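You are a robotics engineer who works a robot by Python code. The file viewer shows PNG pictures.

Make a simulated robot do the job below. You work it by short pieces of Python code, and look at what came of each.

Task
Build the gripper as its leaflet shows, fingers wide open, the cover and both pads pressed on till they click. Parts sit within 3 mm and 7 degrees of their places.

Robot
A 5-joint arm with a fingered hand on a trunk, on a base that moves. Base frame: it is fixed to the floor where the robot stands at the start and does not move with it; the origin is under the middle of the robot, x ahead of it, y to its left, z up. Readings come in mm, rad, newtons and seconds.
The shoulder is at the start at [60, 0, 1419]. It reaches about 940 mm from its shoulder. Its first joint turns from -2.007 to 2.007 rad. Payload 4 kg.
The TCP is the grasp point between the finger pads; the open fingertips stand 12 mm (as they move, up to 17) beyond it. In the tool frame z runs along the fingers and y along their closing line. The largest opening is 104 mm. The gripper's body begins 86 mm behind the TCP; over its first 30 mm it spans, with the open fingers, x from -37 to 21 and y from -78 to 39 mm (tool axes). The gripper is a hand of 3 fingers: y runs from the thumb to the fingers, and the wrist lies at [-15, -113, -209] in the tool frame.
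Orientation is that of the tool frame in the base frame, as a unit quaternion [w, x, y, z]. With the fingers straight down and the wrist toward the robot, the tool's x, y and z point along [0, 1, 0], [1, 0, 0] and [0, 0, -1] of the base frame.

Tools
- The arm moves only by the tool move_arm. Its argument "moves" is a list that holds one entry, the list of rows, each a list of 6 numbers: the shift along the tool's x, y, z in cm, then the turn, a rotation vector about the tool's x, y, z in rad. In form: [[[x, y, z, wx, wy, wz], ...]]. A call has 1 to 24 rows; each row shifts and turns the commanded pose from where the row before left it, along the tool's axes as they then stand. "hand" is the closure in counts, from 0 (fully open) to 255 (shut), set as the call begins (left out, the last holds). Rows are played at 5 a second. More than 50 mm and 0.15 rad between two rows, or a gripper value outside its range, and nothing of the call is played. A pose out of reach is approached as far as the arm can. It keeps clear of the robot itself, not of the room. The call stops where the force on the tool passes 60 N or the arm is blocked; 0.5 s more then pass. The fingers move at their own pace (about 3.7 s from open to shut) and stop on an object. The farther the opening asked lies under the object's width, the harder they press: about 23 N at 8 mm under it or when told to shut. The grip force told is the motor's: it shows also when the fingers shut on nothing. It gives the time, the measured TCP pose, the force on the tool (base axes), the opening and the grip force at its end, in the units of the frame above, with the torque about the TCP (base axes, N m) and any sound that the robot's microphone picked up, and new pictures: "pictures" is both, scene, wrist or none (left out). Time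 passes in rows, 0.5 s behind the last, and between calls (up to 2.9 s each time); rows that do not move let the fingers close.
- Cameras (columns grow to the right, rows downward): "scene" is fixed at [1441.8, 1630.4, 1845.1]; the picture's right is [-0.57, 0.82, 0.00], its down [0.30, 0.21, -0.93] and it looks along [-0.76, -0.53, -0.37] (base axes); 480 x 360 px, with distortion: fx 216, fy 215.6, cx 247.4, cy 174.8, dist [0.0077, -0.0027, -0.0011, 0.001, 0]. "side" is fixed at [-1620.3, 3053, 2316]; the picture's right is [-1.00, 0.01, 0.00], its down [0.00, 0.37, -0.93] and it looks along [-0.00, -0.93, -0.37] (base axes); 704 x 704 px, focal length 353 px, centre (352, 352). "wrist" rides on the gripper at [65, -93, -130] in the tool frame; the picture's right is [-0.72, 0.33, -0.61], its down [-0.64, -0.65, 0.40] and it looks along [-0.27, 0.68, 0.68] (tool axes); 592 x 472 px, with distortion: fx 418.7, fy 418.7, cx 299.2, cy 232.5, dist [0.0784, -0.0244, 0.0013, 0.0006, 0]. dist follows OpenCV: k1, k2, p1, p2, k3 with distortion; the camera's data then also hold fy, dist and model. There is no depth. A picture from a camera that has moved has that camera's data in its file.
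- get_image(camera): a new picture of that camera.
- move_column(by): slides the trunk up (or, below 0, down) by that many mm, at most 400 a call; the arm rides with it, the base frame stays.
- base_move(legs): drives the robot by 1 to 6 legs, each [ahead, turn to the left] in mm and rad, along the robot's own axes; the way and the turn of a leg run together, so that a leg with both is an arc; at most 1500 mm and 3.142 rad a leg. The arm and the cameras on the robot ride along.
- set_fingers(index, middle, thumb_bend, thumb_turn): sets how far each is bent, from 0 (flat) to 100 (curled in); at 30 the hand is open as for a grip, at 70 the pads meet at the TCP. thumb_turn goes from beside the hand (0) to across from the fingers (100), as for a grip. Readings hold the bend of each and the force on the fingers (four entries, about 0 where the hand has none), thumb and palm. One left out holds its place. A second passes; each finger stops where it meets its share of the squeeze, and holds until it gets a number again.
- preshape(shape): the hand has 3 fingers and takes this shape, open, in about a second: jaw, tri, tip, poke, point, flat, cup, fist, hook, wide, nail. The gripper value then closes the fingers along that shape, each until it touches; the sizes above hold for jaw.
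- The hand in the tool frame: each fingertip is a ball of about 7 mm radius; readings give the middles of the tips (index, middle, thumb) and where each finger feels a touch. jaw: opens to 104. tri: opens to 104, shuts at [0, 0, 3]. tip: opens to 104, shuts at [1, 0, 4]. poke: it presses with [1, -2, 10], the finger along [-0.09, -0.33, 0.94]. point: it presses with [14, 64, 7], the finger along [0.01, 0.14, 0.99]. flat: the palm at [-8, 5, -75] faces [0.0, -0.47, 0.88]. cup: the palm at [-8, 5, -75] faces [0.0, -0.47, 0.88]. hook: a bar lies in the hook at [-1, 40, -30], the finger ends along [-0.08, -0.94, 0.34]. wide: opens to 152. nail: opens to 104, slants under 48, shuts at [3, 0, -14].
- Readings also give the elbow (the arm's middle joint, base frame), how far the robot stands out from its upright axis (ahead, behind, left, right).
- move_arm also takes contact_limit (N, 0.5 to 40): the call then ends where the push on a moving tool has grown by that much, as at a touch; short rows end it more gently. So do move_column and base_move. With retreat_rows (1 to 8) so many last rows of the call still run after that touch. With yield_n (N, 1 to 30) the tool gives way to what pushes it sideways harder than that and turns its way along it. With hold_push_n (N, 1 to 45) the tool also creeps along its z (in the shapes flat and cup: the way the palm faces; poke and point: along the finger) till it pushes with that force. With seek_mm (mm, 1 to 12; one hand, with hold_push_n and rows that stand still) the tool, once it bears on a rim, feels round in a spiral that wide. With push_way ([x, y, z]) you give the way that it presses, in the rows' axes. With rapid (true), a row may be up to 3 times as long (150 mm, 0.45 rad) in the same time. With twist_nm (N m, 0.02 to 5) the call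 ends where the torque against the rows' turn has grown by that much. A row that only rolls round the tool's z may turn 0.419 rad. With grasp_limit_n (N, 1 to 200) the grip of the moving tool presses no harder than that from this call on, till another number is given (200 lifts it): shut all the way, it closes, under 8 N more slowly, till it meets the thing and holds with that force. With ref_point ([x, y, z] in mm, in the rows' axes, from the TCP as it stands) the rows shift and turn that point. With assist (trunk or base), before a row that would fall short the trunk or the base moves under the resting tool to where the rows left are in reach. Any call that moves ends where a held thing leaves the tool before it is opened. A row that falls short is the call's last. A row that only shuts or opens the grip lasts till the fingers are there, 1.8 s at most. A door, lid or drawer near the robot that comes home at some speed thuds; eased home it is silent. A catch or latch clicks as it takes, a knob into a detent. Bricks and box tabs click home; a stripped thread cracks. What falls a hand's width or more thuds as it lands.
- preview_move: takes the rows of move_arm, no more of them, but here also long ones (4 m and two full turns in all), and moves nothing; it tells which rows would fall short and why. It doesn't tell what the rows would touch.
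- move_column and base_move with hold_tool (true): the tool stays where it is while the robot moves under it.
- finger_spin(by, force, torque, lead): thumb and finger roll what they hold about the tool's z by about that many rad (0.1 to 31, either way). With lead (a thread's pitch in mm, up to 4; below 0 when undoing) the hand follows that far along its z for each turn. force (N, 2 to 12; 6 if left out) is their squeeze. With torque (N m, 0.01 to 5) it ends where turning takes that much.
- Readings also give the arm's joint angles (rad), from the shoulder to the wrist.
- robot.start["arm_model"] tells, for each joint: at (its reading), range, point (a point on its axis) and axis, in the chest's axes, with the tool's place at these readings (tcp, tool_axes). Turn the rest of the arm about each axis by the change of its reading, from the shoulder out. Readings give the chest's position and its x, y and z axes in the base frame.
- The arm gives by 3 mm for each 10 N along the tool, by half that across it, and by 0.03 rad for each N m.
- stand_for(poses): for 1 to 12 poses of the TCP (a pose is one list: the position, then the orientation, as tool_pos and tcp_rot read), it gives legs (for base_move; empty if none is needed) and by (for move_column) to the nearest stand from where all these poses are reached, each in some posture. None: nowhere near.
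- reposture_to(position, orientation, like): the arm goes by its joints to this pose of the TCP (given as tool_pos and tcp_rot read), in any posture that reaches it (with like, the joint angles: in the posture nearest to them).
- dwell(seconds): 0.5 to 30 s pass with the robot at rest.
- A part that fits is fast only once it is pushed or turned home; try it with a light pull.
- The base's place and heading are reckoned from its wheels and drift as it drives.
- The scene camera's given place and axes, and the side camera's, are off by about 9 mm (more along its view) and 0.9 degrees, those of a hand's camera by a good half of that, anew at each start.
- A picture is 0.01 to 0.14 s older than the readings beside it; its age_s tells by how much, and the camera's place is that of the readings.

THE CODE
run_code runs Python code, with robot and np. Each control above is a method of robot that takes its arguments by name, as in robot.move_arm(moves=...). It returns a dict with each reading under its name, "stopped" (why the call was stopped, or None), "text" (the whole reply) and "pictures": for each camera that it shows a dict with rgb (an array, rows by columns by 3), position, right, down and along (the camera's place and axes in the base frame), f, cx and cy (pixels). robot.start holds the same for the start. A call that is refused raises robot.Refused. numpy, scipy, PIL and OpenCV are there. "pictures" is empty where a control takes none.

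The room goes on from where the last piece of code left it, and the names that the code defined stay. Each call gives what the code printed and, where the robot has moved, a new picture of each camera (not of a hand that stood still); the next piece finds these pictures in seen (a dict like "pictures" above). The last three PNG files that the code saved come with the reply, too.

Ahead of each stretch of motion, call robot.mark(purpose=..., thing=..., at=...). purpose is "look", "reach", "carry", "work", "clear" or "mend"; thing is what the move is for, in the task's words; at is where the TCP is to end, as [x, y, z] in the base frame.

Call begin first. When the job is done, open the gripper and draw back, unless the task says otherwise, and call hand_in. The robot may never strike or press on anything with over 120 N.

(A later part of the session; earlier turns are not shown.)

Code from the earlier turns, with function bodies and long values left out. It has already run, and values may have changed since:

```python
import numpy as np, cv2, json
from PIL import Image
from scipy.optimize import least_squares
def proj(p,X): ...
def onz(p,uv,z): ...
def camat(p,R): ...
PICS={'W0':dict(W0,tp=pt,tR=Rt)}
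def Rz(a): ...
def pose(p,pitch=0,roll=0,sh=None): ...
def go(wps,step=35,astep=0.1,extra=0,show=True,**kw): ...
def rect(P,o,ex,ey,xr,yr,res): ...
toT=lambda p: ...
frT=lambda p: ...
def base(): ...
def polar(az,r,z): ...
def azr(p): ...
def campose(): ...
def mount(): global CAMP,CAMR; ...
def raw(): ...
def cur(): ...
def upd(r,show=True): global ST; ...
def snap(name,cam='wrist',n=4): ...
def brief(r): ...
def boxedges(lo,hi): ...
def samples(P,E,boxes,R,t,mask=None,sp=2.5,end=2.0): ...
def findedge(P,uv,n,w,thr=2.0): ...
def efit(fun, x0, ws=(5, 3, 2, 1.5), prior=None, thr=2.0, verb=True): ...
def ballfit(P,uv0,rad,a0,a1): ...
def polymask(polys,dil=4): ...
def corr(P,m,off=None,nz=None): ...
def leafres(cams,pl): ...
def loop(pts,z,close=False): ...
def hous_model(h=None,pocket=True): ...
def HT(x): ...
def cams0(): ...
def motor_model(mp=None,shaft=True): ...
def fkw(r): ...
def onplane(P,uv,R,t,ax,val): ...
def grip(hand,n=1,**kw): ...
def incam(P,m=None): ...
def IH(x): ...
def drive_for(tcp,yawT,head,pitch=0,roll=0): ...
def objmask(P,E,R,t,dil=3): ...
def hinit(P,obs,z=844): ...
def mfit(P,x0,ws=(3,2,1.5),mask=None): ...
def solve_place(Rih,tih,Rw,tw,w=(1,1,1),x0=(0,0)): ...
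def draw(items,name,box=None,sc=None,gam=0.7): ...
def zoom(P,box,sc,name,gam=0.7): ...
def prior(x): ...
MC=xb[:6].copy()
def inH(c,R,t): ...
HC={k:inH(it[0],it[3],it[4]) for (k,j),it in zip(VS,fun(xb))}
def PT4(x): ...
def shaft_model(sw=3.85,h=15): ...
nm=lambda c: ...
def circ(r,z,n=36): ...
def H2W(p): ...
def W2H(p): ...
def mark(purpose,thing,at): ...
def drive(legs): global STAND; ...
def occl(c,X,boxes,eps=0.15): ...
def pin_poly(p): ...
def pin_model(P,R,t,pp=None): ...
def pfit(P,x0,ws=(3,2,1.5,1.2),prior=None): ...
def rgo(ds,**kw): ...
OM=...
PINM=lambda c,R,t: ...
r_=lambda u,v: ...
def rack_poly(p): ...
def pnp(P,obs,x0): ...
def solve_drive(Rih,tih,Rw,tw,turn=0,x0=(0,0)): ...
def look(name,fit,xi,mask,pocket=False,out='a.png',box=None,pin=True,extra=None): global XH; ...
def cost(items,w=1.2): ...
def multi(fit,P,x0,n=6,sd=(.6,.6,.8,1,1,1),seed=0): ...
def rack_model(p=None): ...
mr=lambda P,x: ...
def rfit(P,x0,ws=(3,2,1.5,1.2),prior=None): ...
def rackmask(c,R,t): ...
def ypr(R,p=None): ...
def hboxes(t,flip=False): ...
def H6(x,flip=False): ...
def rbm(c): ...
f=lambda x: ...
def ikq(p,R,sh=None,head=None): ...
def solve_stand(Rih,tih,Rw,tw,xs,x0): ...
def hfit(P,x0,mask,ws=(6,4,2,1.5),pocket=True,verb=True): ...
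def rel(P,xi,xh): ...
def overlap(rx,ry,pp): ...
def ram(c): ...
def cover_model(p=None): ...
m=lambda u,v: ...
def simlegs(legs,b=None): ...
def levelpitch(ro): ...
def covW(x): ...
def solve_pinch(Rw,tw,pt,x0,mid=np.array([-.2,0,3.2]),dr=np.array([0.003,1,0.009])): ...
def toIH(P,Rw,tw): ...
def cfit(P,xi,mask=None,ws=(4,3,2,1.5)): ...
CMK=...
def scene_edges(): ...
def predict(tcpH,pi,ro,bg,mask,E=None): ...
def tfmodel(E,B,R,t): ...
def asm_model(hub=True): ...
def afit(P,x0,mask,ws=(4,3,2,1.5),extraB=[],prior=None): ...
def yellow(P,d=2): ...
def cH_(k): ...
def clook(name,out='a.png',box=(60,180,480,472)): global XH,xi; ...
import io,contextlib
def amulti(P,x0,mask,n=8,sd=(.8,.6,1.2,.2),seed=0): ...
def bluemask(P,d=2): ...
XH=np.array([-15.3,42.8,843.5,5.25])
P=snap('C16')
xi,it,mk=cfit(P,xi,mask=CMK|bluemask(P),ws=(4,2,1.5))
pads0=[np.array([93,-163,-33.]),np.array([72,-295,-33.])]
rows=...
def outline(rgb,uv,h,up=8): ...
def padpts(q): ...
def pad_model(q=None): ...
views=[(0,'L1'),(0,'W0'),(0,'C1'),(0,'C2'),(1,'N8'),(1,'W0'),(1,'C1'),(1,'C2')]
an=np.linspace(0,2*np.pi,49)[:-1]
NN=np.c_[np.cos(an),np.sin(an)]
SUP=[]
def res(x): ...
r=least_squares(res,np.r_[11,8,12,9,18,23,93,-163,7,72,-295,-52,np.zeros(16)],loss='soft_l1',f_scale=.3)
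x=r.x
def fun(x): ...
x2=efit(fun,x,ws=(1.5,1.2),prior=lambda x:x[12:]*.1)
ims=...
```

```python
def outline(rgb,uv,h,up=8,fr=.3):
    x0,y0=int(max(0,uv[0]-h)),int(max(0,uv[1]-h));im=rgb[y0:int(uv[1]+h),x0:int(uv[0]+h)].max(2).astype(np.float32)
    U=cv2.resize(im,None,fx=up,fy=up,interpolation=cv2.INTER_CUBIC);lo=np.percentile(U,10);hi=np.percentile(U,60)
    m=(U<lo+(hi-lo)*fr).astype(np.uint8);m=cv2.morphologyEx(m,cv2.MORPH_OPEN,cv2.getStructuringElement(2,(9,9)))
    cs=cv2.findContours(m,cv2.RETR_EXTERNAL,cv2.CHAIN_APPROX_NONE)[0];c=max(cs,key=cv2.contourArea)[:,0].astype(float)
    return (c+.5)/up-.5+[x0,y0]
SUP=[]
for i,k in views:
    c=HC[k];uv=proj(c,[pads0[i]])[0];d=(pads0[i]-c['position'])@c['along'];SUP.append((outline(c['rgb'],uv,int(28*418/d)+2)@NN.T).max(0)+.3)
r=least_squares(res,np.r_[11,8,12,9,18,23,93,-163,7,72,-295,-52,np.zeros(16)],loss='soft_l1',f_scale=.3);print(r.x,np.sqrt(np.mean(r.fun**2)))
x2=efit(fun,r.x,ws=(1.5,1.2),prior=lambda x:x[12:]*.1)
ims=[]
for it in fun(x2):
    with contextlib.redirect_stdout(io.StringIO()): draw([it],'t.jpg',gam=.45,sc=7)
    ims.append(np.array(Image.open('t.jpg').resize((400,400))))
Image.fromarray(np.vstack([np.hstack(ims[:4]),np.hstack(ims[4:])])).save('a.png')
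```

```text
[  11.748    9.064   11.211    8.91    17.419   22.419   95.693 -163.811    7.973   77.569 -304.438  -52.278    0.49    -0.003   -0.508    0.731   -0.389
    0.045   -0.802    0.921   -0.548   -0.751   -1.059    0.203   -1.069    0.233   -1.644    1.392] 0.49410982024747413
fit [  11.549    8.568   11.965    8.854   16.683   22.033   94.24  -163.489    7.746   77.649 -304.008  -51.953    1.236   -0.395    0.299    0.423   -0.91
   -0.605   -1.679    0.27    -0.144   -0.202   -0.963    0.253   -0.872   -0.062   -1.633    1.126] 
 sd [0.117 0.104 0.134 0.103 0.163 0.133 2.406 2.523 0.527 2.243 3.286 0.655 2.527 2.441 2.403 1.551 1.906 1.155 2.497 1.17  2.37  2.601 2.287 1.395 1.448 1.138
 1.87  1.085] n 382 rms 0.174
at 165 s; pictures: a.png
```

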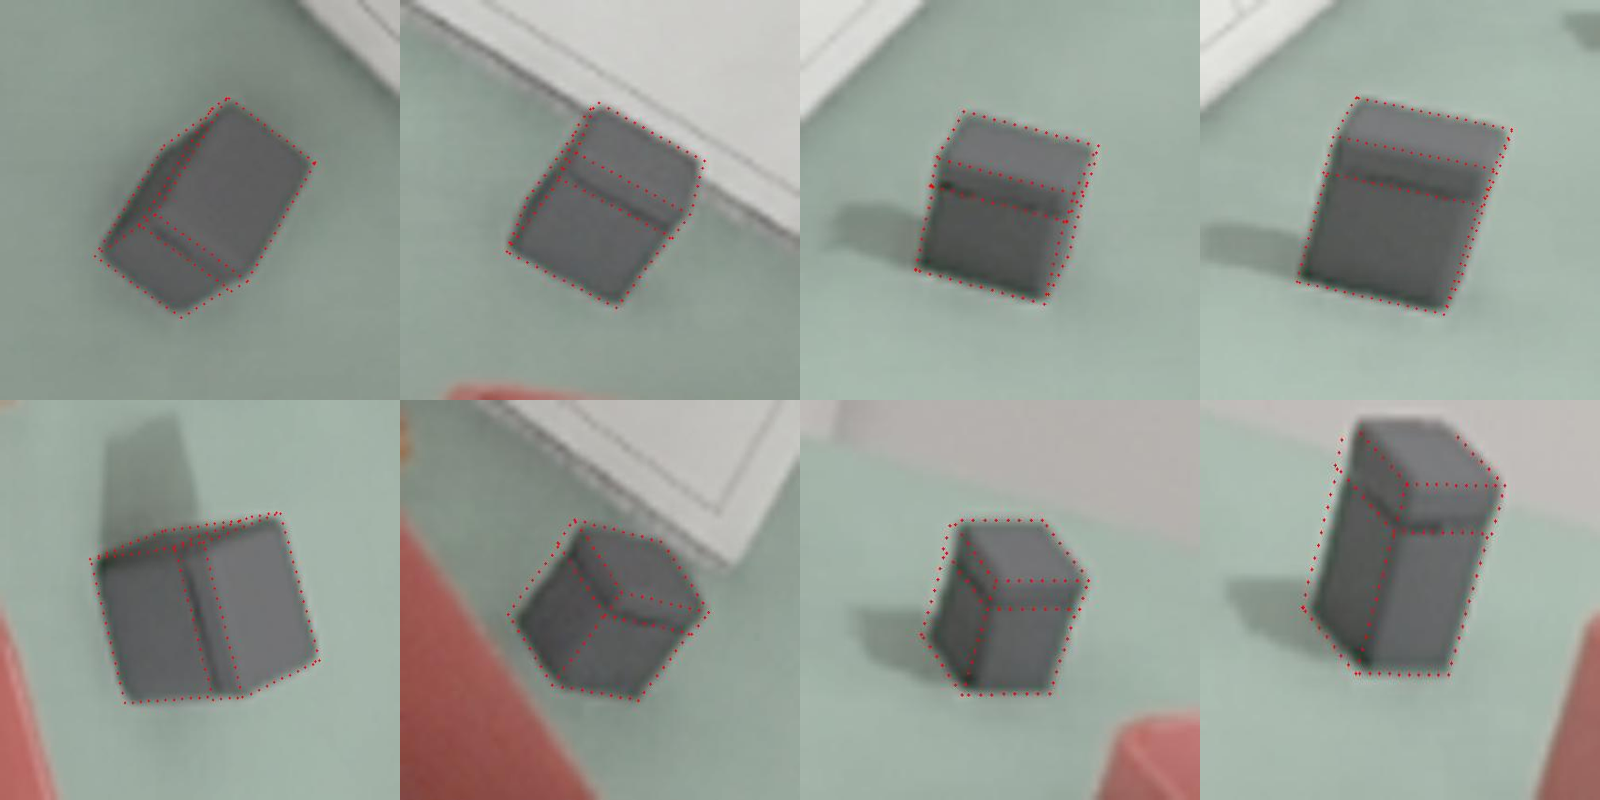

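```python
PQ=x2[:6].copy();PAD=[np.array([94.5,-163.6,-44.1,7.8]),np.array([77.6,-304,-44.1,-52.])]
XH=np.array([-15.2,42.4,845.0,5.2]);Rh,th=HT(XH)
def padW(p):
    Rh,th=HT(XH);R,t=PT4(p);return Rh@R,th+Rh@t
xg=solve_pinch(*padW(PAD[0]),(0,0,12),(0,.3),mid=np.array([0,-1,3.3]),dr=np.array([0,1,.03]));print(xg,np.degrees(xg[3:]))
for off in([-12,6,45],[-15,12,55],[0,0,35]):
    p=xg[:3]+Rh@off;print(off,proj(corr(camat(p,pose(p,*xg[3:])),MC),[H2W(PAD[0][:3]),H2W(PAD[0][:3]+[0,0,22])]))
mark('clear','cover',cur()[0]+[0,0,62])
r=rgo([(0,0,0),(0,0,10,0,0,10),(4,0,62,2,-5,27)],hand=88)
if not r['stopped']:
    mark('reach','pad',xg[:3])
    r=go([(*H2W([35,-50,92]),np.radians(-6),np.radians(34),35),(*H2W([72,-130,70]),*xg[3:],35),(*(xg[:3]+Rh@[-8,-4,42]),*xg[3:],25)],hand=147,show=False)
    P=snap('D1');Image.fromarray(P['rgb']).resize((1184,944),Image.BICUBIC).save('a.png')
```

```text
[ 712.4   -113.462  816.164   -0.054    0.309] [-3.078 17.677]
[-12, 6, 45] [[250.674 355.442]
 [268.594 339.748]]
[-15, 12, 55] [[254.848 364.985]
 [272.308 350.606]]
[0, 0, 35] [[236.46  359.467]
 [254.786 342.737]]
t 166.6 pos [669.362  66.987 926.946] T [ -8.744  41.556 926.946] ypr(T) [ 41.848 -10.393  44.352] F [-0.1, -1.2, 0.2] Tq [-0.02, -0.01, 0.04] w 68.0 g 0.2 tips [[-0.4, 40.8, 4.3], [-8.8, -4.2, -48.2], [-1.0, -42.1, 3.0]] ff [0.1, 0.1, 0.0, 0.0, 0.0, 0.1] stop None
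t 168.7 pos [ 705.012 -115.187  855.298] T [  88.446 -116.597  855.298] ypr(T) [26.603 -2.754 17.518] F [-0.6, 0.6, 0.0] Tq [-0.02, -0.02, 0.0] w 44.2 g 0.0 tips [[0.0, 28.9, 3.8], [-8.6, -4.0, -47.2], [0.1, -30.3, 3.1]] ff [0.0, 0.0, 0.1, 0.1, 0.0, 0.0] stop None
at 169 s; pictures: scene, wrist, side, a.png
```

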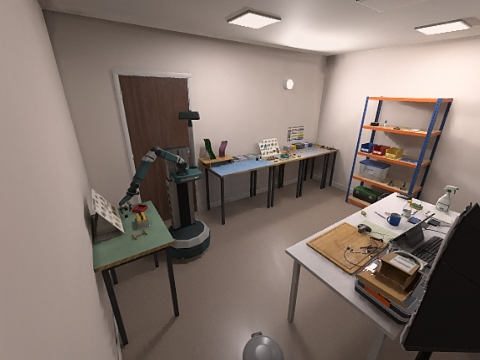

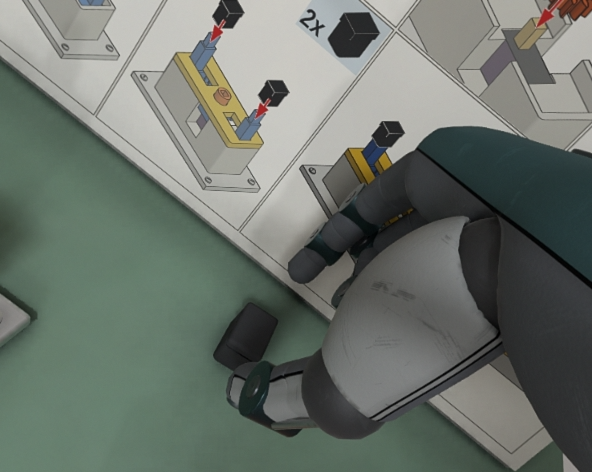

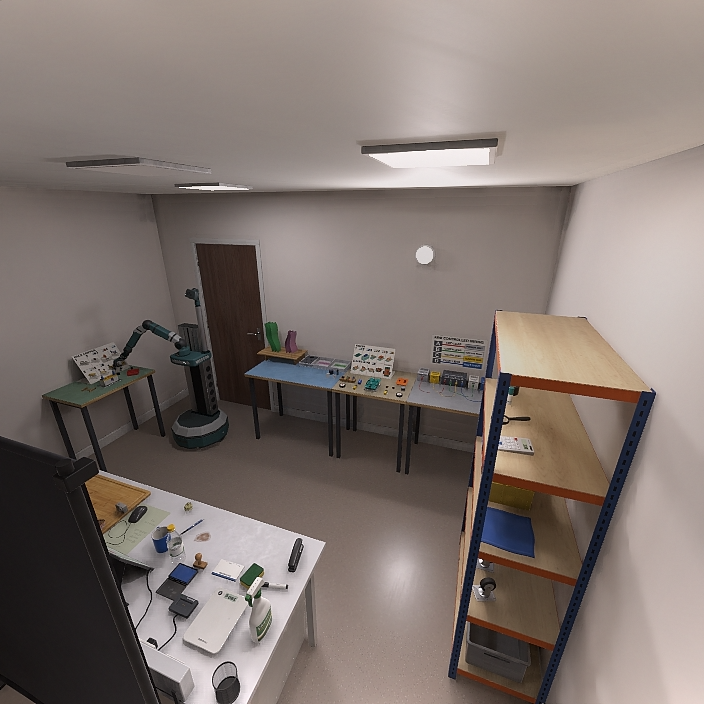

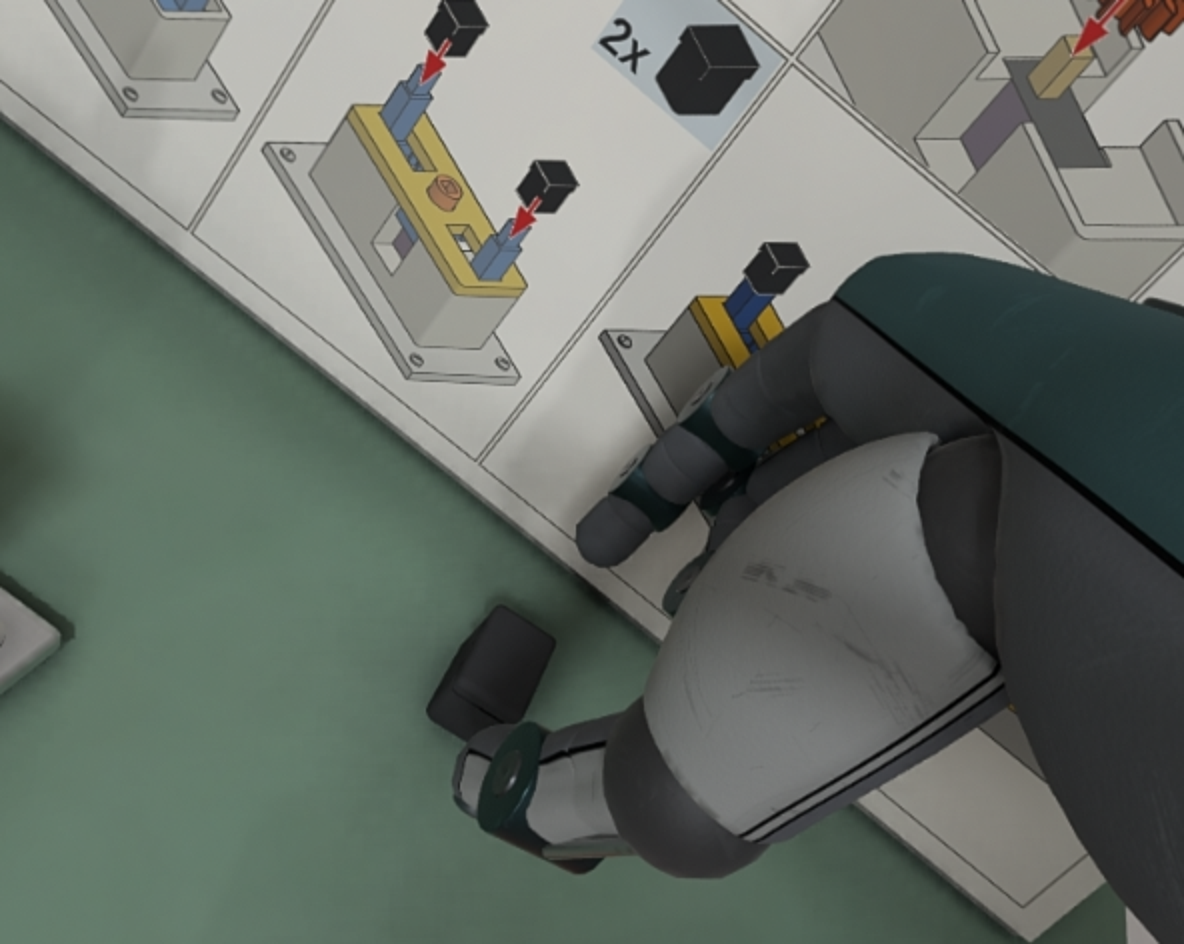

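```python
P=PICS['D1']
DM=polymask([np.array([(575,535),(610,492),(720,368),(835,295),(880,253),(1000,255),(1184,300),(1184,944),(1100,860),(1010,700),(760,852),(715,880),(640,860),(585,874),(456,805),(452,760),(475,733),(525,722),(545,728),(615,714),(645,695),(665,600),(700,545),(690,505),(620,565),(590,566)])/2],2)
c=corr(dict(P,mask=DM),MC);Epd,Bpd=pad_model()
fun=lambda x:[(c,Epd,Bpd,*padW([x[0],x[1],-44.1,x[2]]))]
x=efit(fun,PAD[0][[0,1,3]],ws=(6,4,2,1.5));draw(fun(x),'a.png',gam=.45)
fun2=lambda x:[(c,*pad_model(x[3:]),*padW([x[0],x[1],-44.1,x[2]]))]
x3=efit(fun2,np.r_[x,PQ],ws=(2,1.5),prior=lambda x:(x[3:]-PQ)*1.5,thr=1.2);draw(fun2(x3),'b.png',gam=.45)
zoom(P,(200,290,295,385),12,'c.png',gam=.4)
print([W2H(onz(c,np.array(u)/2,H2W([0,0,-44.1])[2])) for u in[(0,118),(300,352),(560,560),(655,645)]],W2H(onz(c,(31.5,317.5),H2W([0,0,-37.8])[2])))
```

```text
fit [  95.287 -164.185    6.979] 
 sd [0.064 0.045 0.329] n 110 rms 0.276
a.png (196, 285, 293, 383) 12
fit [  95.298 -164.272    6.973   11.724    8.883   11.934    8.766   16.976   22.044] 
 sd [0.143 0.057 0.315 0.158 0.089 0.085 0.05  0.262 0.247] n 119 rms 0.216
b.png (195, 285, 293, 384) 12
[array([143.875,  34.77 , -44.1  ]), array([145.322, -66.208, -44.1  ]), array([ 145.797, -162.765,  -44.1  ]), array([ 143.58 , -200.272,  -44.1  ])] [ 47.268 -89.961 -37.8  ]
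at 169 s; pictures: a.png, b.png, c.png
```

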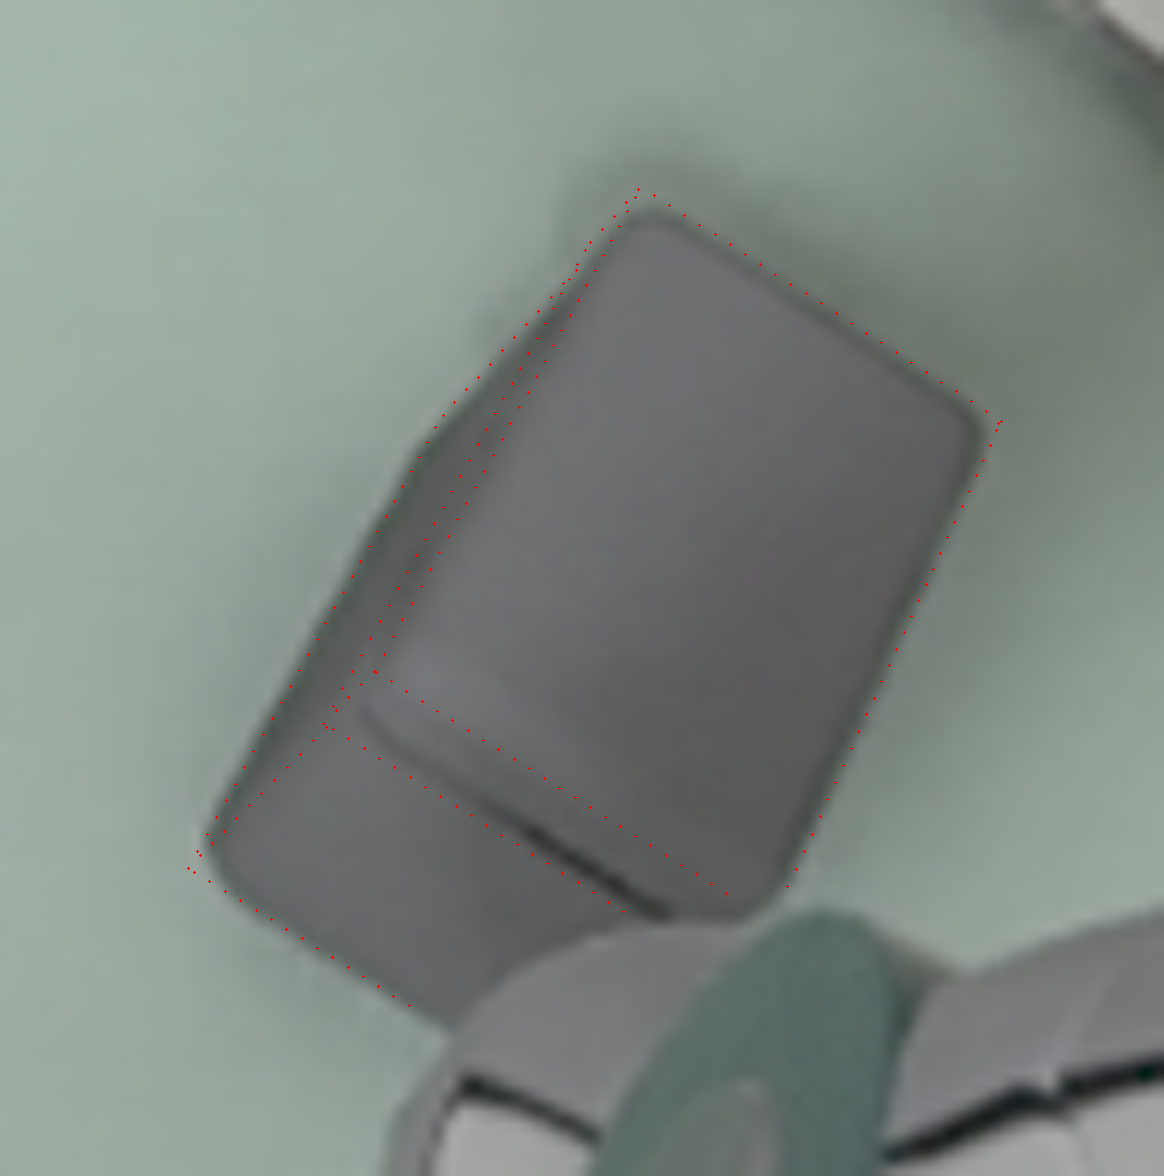

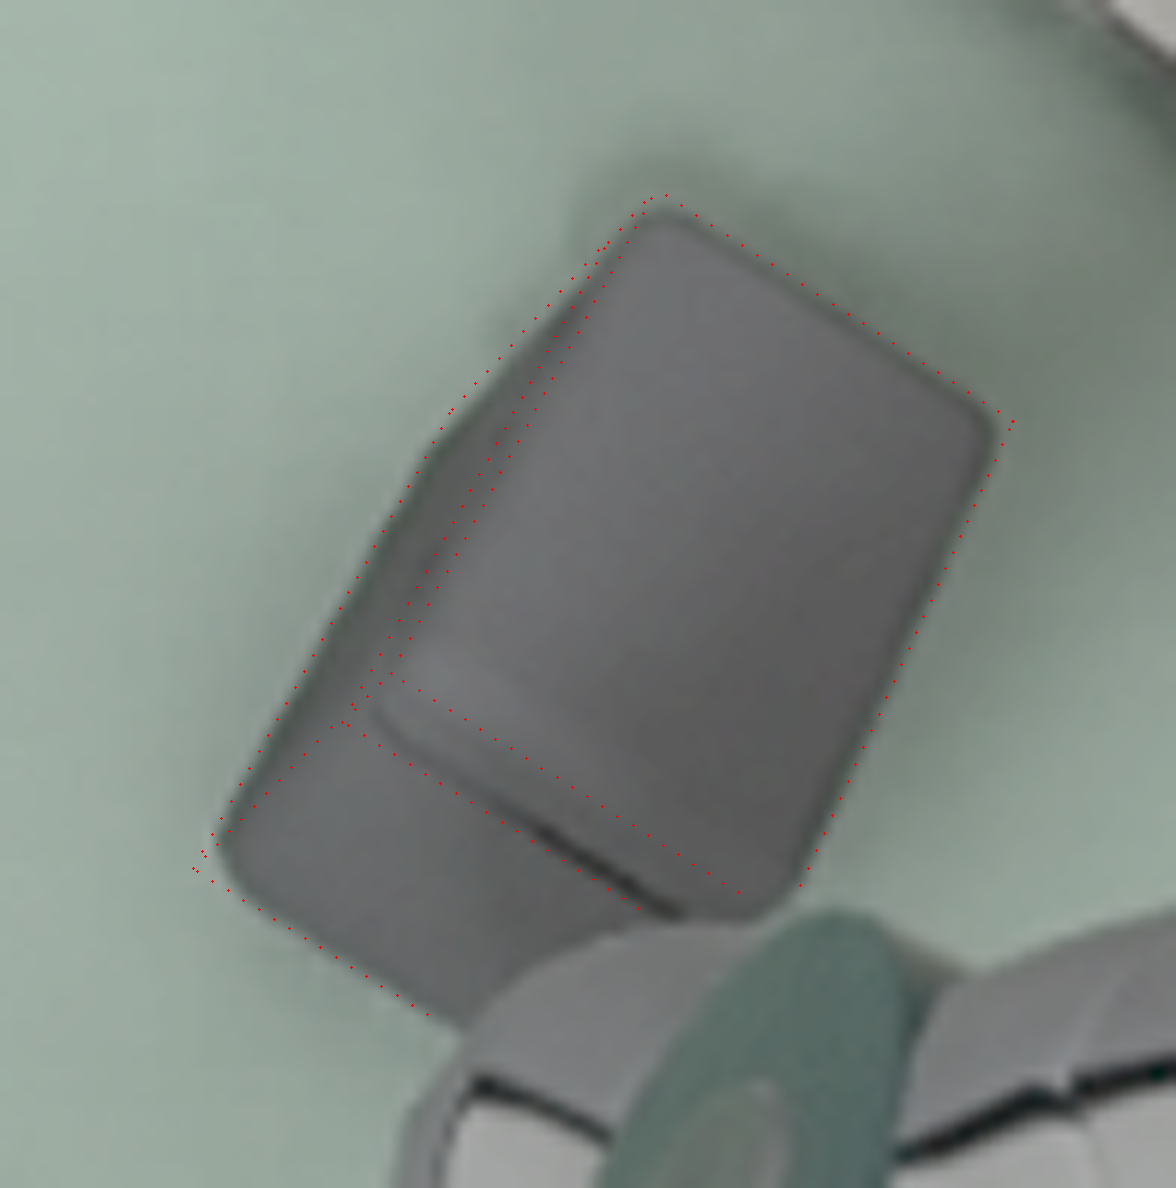

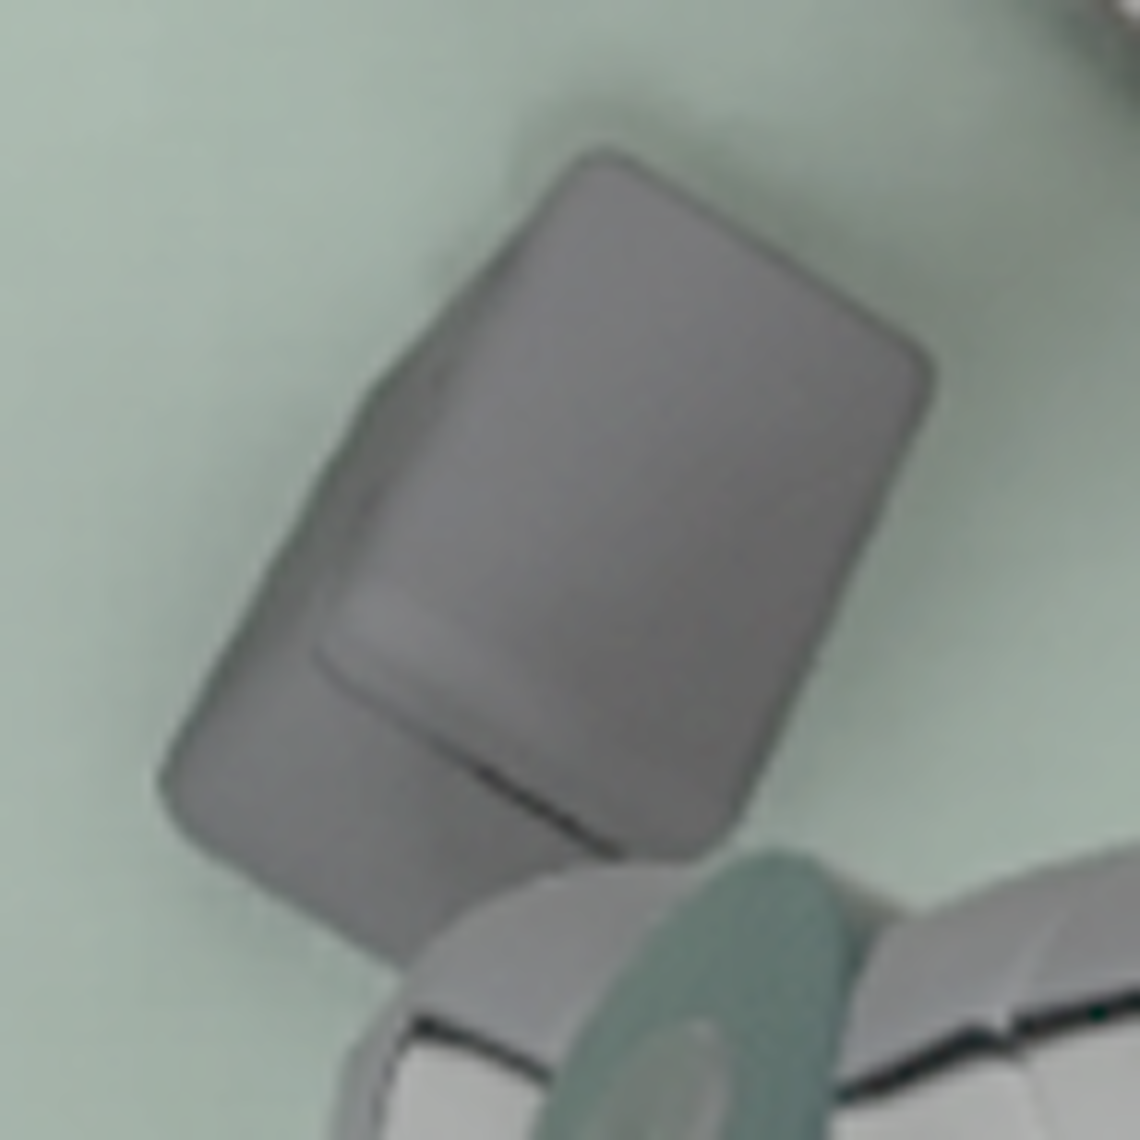

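```python
PAD[0]=np.array([95.3,-164.25,-44.1,7.2])
PQ=np.array([11.85,8.85,22.,17.3])
def pad_model(q=None):
    bx,by,ht,hg=(PQ if q is None else q)[:4];b=((-bx,-by,0),(bx,by,ht));E=[]
    for a,e in boxedges(*b):
        a,e=np.array(a,float),np.array(e,float);m=(a+e)/2;u=(e-a)/np.linalg.norm(e-a)
        if int(m[0]<-bx+.1)+int(m[1]>by-.1)+int(m[2]>ht-.1)==2: continue
        E.append((a+u*1.2,e-u*1.2))
    return E,[b]
Epd,Bpd=pad_model()
xg=solve_pinch(*padW(PAD[0]),(0,0,13),(0,.3),mid=np.array([0.2,-1.5,3.5]),dr=np.array([0,1,.035]));print(xg,np.degrees(xg[3:]))
r=go([(*(xg[:3]+[0,0,22]),*xg[3:],12),(*xg,6)],show=False)
P=snap('D2');c=corr(dict(P,mask=DM),MC)
fun=lambda x:[(c,Epd,Bpd,*padW([x[0],x[1],-44.1,x[2]]))]
x=efit(fun,PAD[0][[0,1,3]],ws=(6,4,2,1.5));draw(fun(x),'a.png',gam=.45,box=(220,240,350,400))
Ri,ti=IH(toIH(P,*padW([x[0],x[1],-44.1,x[2]])));print((P['tips']-ti)@Ri)
fun=lambda x:[(c,Epd,Bpd,*padW(x))]
x4=efit(fun,[x[0],x[1],-44.1,x[2]],ws=(2,1.5));Ri,ti=IH(toIH(P,*padW(x4)));print((P['tips']-ti)@Ri)
```

```text
[ 713.425 -114.645  817.334   -0.061    0.321] [-3.482 18.395]
t 170.2 pos [ 714.765 -112.034  817.176] T [  96.477 -110.228  817.176] ypr(T) [26.738 -3.649 18.457] F [-0.2, -0.6, -0.2] Tq [-0.04, -0.01, 0.02] w 44.2 g 0.0 tips [[0.0, 28.9, 3.8], [-8.6, -4.0, -47.2], [0.1, -30.3, 3.1]] ff [0.0, 0.0, 0.0, 0.0, 0.1, 0.0] stop None
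fit [  96.693 -163.003    7.112] 
 sd [0.073 0.039 0.362] n 58 rms 0.226
a.png (220, 240, 350, 400) 8
[[ 29.816   1.456  13.626]
 [ -4.913 -17.342  60.508]
 [-29.369   1.649  12.148]]
fit [  96.829 -163.043  -44.312    7.127] 
 sd [0.262 0.077 0.376 0.365] n 60 rms 0.235
[[ 29.686   1.505  13.838]
 [ -5.048 -17.284  60.72 ]
 [-29.5     1.713  12.36 ]]
at 170 s; pictures: scene, wrist, side, a.png
```

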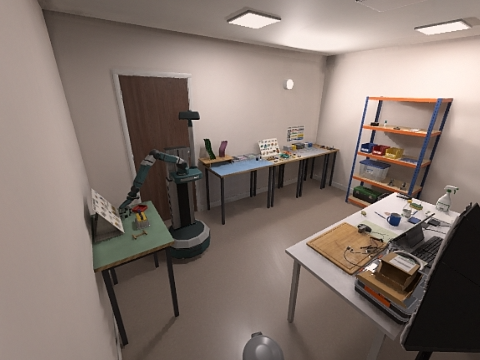

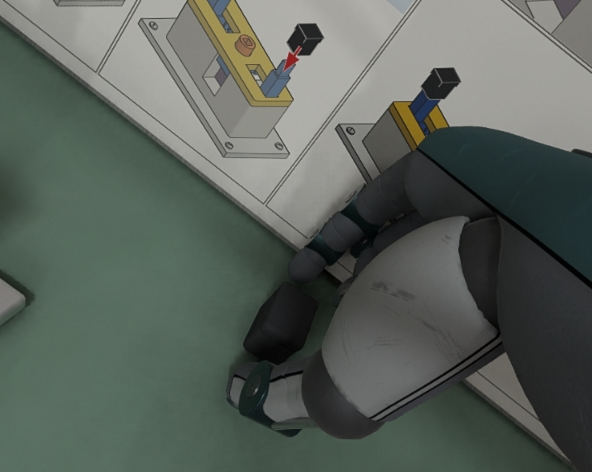

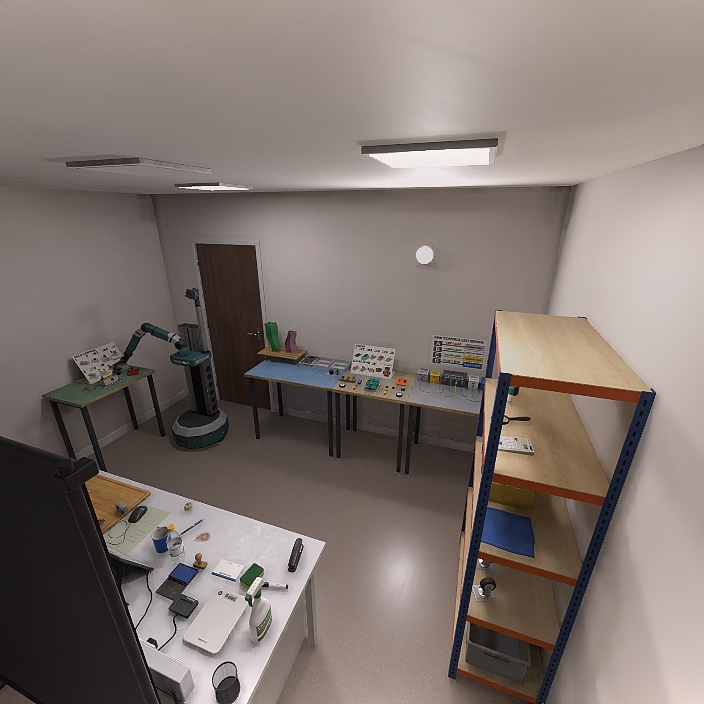

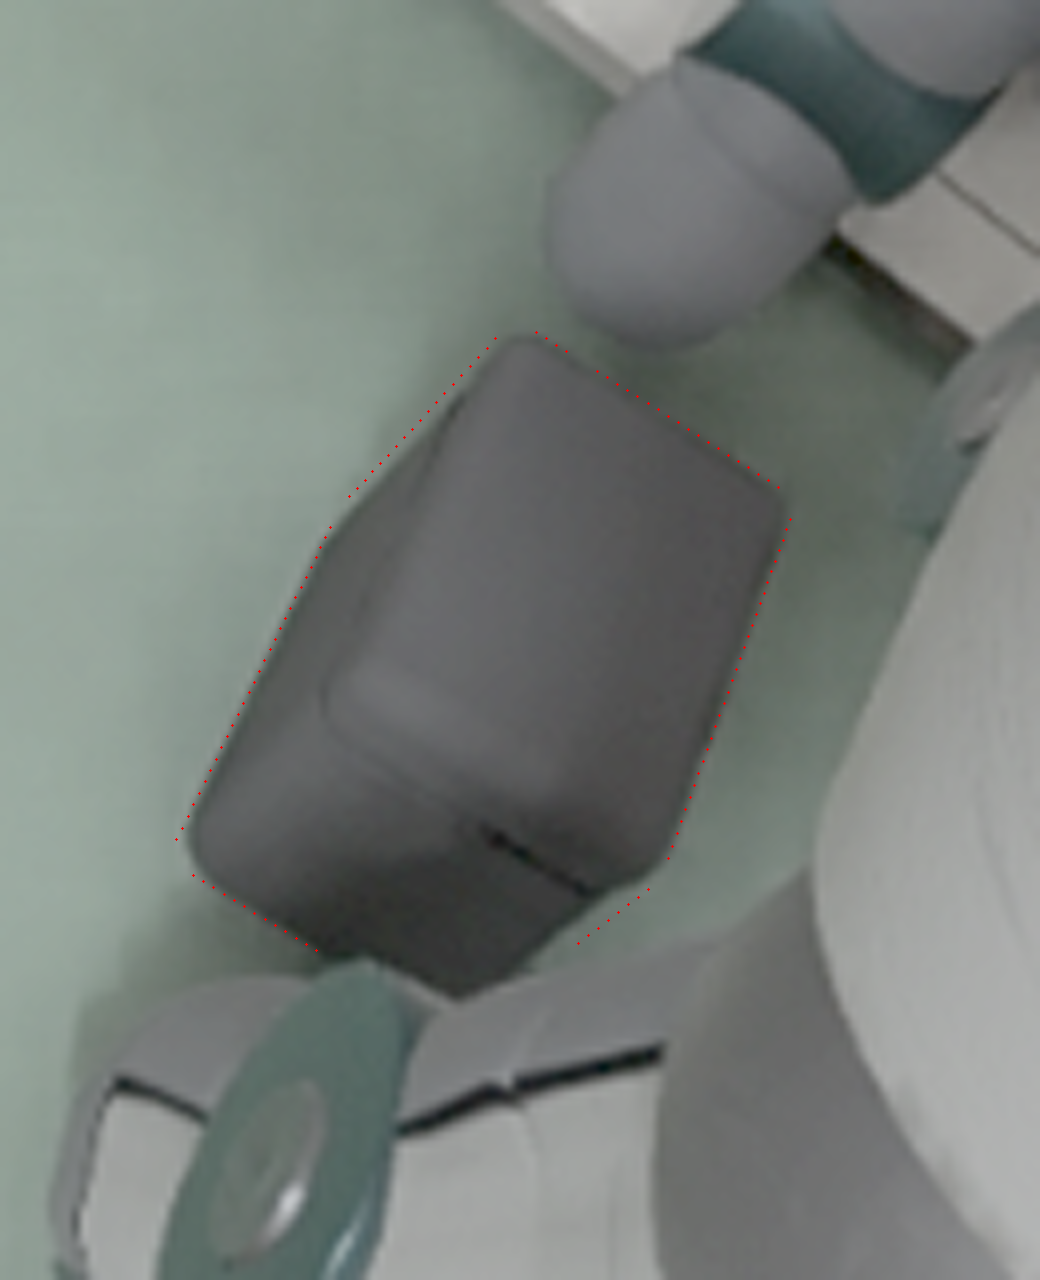

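```python
def rbox(c,R,t,q,camfix=None):
    bx,by,ht,r=q;cam=R.T@(c['position']-t);cf=cam if camfix is None else camfix;h=np.array([bx-r,by-r,ht/2-r]);ce=np.array([0,0,ht/2]);E=[]
    for ax in range(3):
        a,b=[i for i in range(3) if i!=ax]
        for sa in(1,-1):
            for sb in(1,-1):
                if (sa*(cf-ce)[a]>10)==(sb*(cf-ce)[b]>10): continue
                m=ce.copy();m[a]+=sa*h[a];m[b]+=sb*h[b];u=np.eye(3)[ax];n=np.cross(u,m-cam);n/=np.linalg.norm(n);n*=np.sign(n[a]*sa+n[b]*sb)
                E.append((m+r*n-u*h[ax],m+r*n+u*h[ax]))
    return E,[]
def sil(c,R,t,q,R0,t0): return (c,*rbox(c,R,t,q,R0.T@(c['position']-t0)),R,t)
HC['D1']=inH(corr(dict(PICS['D1'],mask=DM),MC),*HT(XH));HC['D2']=inH(corr(dict(PICS['D2'],mask=DM),MC),*HT(XH))
vs=[(0,'D1'),(0,'D2')]+views
def fun(x):
    o=[]
    for j,(i,k) in enumerate(vs):
        cc=dict(HC[k],mask=DM if j<2 else None,cx=HC[k]['cx']+x[10+2*j],cy=HC[k]['cy']+x[11+2*j])
        o.append(sil(cc,*PT4([*x[4+3*i:6+3*i],-44.1,x[6+3*i]]),x[:4],*PT4(PAD[i])))
    return o
d2=proj(HC['D2'],[[96.7,-163,-33]])[0]-proj(HC['D2'],[[95.3,-164.25,-33]])[0]
x5=efit(fun,np.r_[12,9,22.5,1.8,95.3,-164.25,7.2,77.6,-304,-52,0,0,d2,np.zeros(16)],ws=(3,2,1.5,1.2),prior=lambda x:x[10:]*.1)
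ims=[]
for it in fun(x5)[:6]:
    with contextlib.redirect_stdout(io.StringIO()): draw([it],'t.jpg',gam=.45,sc=7)
    ims.append(np.array(Image.open('t.jpg').resize((550,550))))
Image.fromarray(np.vstack([np.hstack(ims[:3]),np.hstack(ims[3:])])).save('a.png')
```

```text
fit [  11.768    8.998   24.866    3.12    94.908 -163.875    7.      77.198 -302.613  -52.294    0.434    0.079   -1.49    -2.31    -0.143    0.468   -0.785
    1.279   -0.866    0.682   -1.574    1.481   -0.4      0.491   -0.179    1.681   -0.764    0.613   -1.529    1.673] 
 sd [0.129 0.077 0.348 0.509 1.141 1.055 0.352 2.373 3.603 0.925 2.325 1.935 2.669 2.297 1.189 0.984 1.06  0.661 0.853 0.573 1.145 0.585 2.526 2.699 2.511 1.528
 1.509 1.212 1.959 1.172] n 290 rms 0.141
at 170 s; pictures: a.png
```

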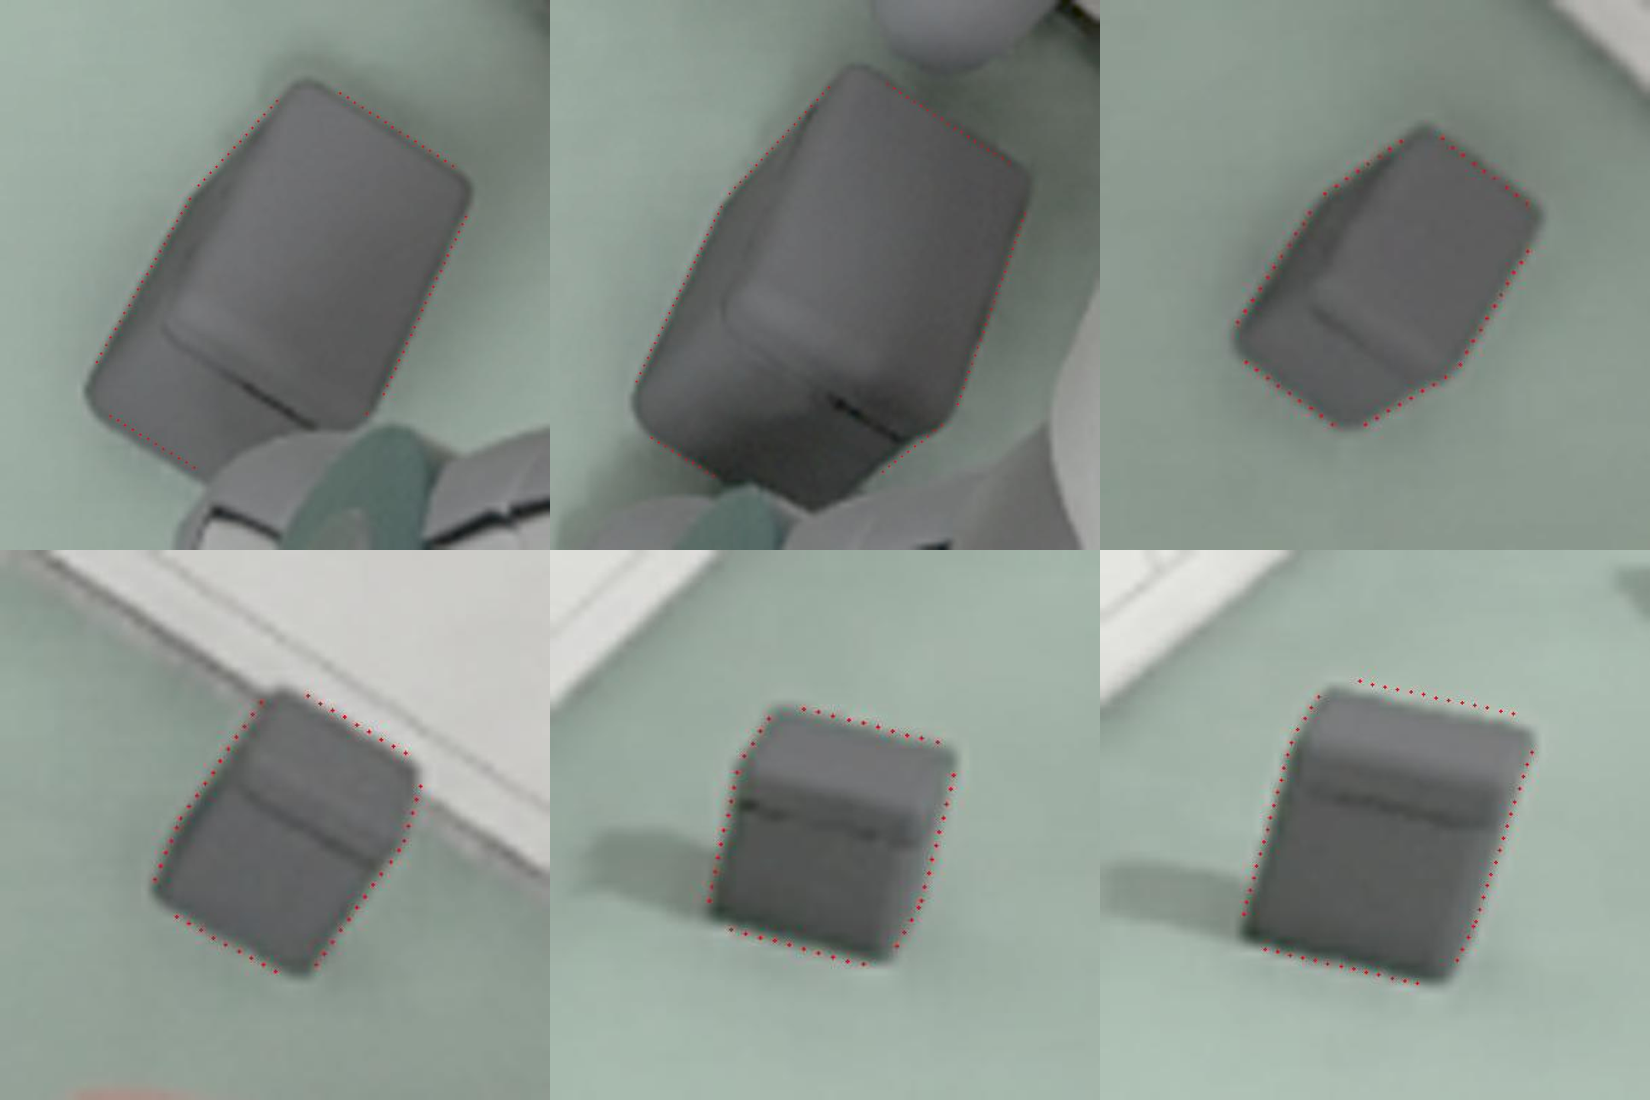

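```python
def rbox(c,R,t,q,camfix=None):
    bx,by,ht,rv,rh=q;cam=R.T@(c['position']-t);cf=cam if camfix is None else camfix;ce=np.array([0,0,ht/2]);E=[]
    for ax in range(3):
        a,b=[i for i in range(3) if i!=ax];r=rv if ax==2 else rh;h=np.array([bx-r,by-r,ht/2-r]);L=[bx-2.2,by-2.2,ht/2-1.5][ax]
        for sa in(1,-1):
            for sb in(1,-1):
                if (sa*(cf-ce)[a]>10)==(sb*(cf-ce)[b]>10): continue
                m=ce.copy();m[a]+=sa*h[a];m[b]+=sb*h[b];u=np.eye(3)[ax];n=np.cross(u,m-cam);n/=np.linalg.norm(n);n*=np.sign(n[a]*sa+n[b]*sb)
                E.append((m+r*n-u*L,m+r*n+u*(L if ax<2 else L-4)))
    return E,[]
def fun(x):
    o=[]
    for j,(i,k) in enumerate(vs):
        cc=dict(HC[k],mask=DM if j<2 else None,cx=HC[k]['cx']+x[11+2*j],cy=HC[k]['cy']+x[12+2*j])
        o.append(sil(cc,*PT4([*x[5+3*i:7+3*i],-44.1,x[7+3*i]]),x[:5],*PT4(PAD[i])))
    return o
x6=efit(fun,np.r_[11.8,9,23,3,1.2,x5[4:]],ws=(3,2,1.5,1.2),prior=lambda x:x[11:]*.1)
ims=[]
for it in fun(x6)[:6]:
    with contextlib.redirect_stdout(io.StringIO()): draw([it],'t.jpg',gam=.45,sc=7)
    ims.append(np.array(Image.open('t.jpg').resize((550,550))))
Image.fromarray(np.vstack([np.hstack(ims[:3]),np.hstack(ims[3:])])).save('a.png')
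PQ=x6[:5].copy()
def padtable(P,p0,mask,ws=(6,4,2,1.5)):
    c=corr(dict(P,mask=mask),MC);R0,t0=padW(p0);fun=lambda x:[sil(c,*padW([x[0],x[1],p0[2],x[2]]),PQ,R0,t0)]
    x=efit(fun,np.array(p0)[[0,1,3]],ws=ws);p=np.array([x[0],x[1],p0[2],x[2]]);xi=toIH(P,*padW(p));Ri,ti=IH(xi);print('xi',xi,'tips in pad',((P['tips']-ti)@Ri).tolist());return p,xi,fun(x)
p1,xi,it=padtable(PICS['D2'],PAD[0],DM)
```

```text
fit [  11.854    8.839   22.305    2.816    0.283   95.771 -163.437    7.375   77.73  -303.474  -51.439    0.704    1.586    0.007   -2.139    0.514    0.695
    0.02     0.843    0.133   -0.203   -0.284    0.664    0.218    0.388   -0.165    0.77    -0.35    -0.053   -0.943    1.13 ] 
 sd [0.136 0.08  0.46  0.521 0.672 1.154 1.053 0.343 2.249 3.443 0.89  2.285 1.924 2.594 2.233 1.16  0.985 1.06  0.617 0.891 0.552 1.183 0.57  2.422 2.616 2.399
 1.47  1.463 1.154 1.882 1.083] n 296 rms 0.103
fit [  96.574 -162.974    7.525] 
 sd [0.075 0.035 0.336] n 57 rms 0.12
xi [ -4.082  -1.506  15.728 -11.894   2.173   0.423] tips in pad [[29.939445518319076, 1.1962895210520452, 13.626022493995812], [-4.924101642580733, -17.3501265222577, 60.508146286633206], [-29.24307726142484, 1.8160038967991896, 12.147864343598924]]
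at 170 s; pictures: a.png
```

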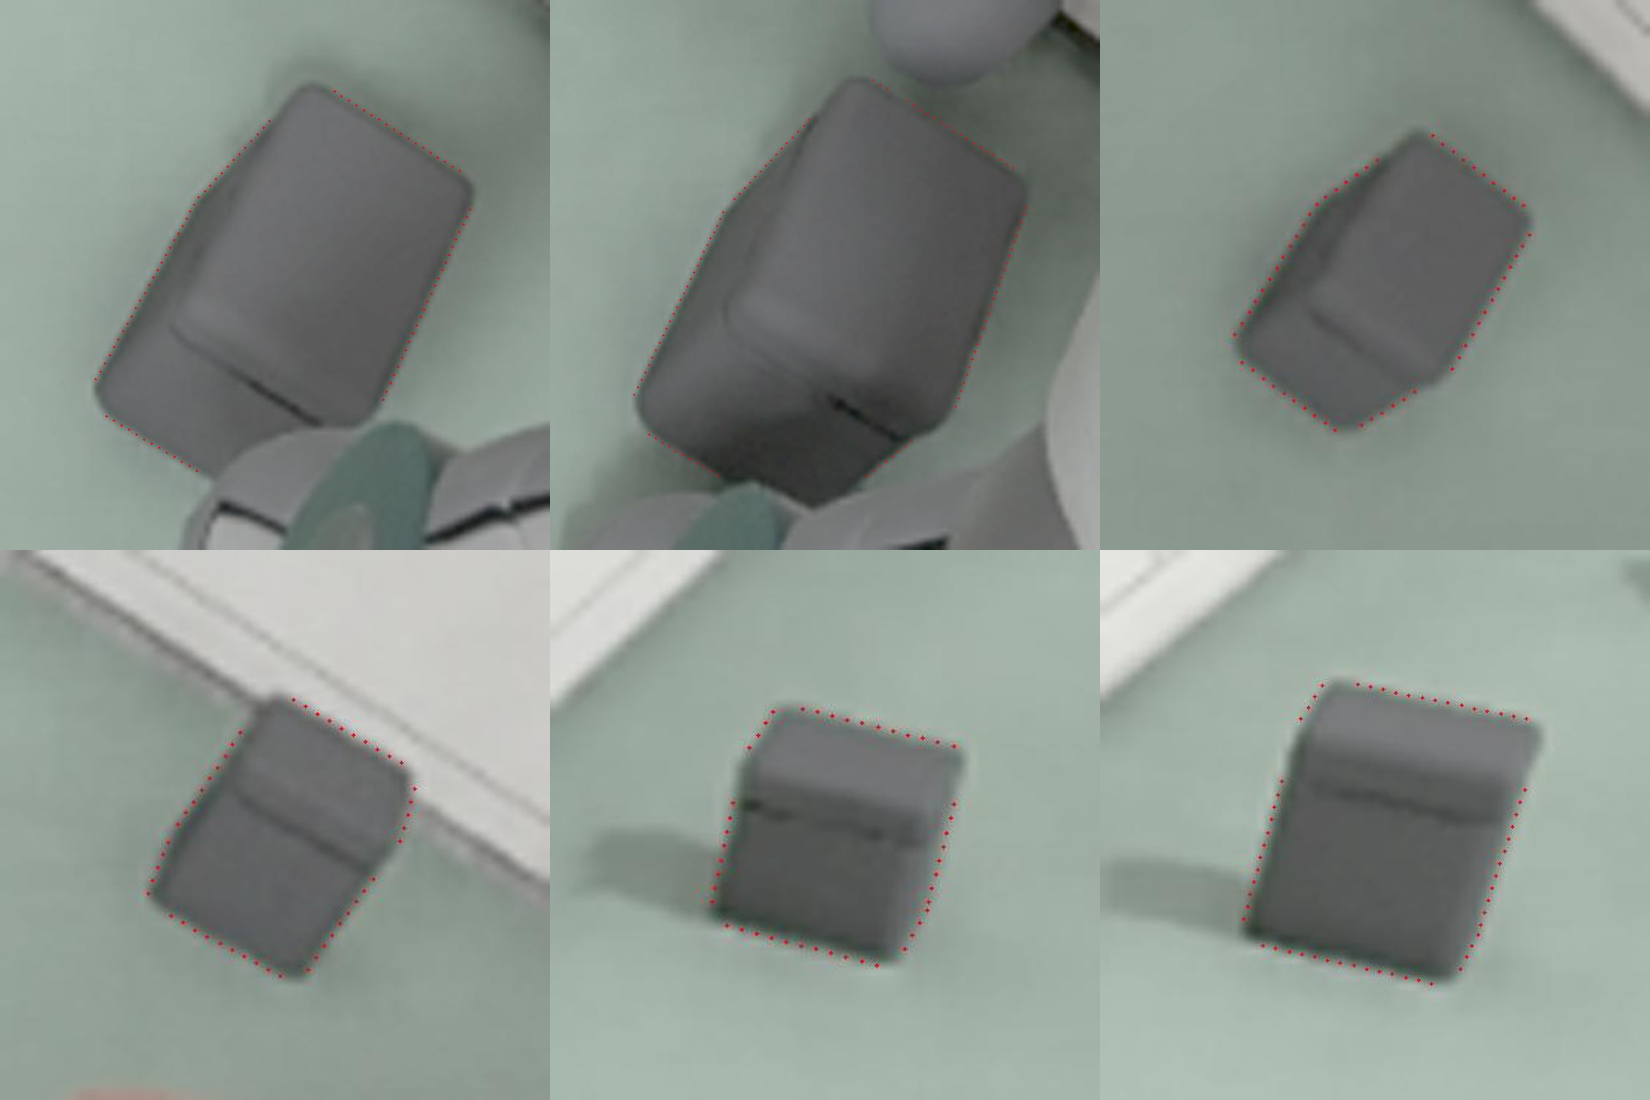

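```python
PAD[1]=np.array([77.7,-303.5,-44.1,-51.7])
d=Rz(np.radians(7.4))@np.array([0.6,-1.5,-0.5])
r=rgo([(*d,0.2,-0.4)],extra=5,hand=222,grasp_limit_n=7)
P=snap('D3');zoom(P,(220,230,370,420),7,'a.png',gam=.45)
```

```text
mean force: [-0.26, 0.2, -0.25]
   touch: [[0.0, 10.8, 3.3], -, [0.1, -12.6, 3.0]]
t 171.8 pos [ 714.933 -112.836  816.803] T [  96.916 -110.92   816.803] ypr(T) [26.665 -3.275 18.192] F [0.2, -0.3, -0.4] Tq [0.0, -0.02, -0.04] w 22.4 g 7.0 tips [[0.2, 16.3, 4.2], [-9.9, -4.4, -55.2], [-0.3, -17.5, 3.1]] ff [5.5, 0.0, 0.0, 0.0, 5.5, 0.1] stop None
at 172 s; pictures: scene, wrist, side, a.png
```

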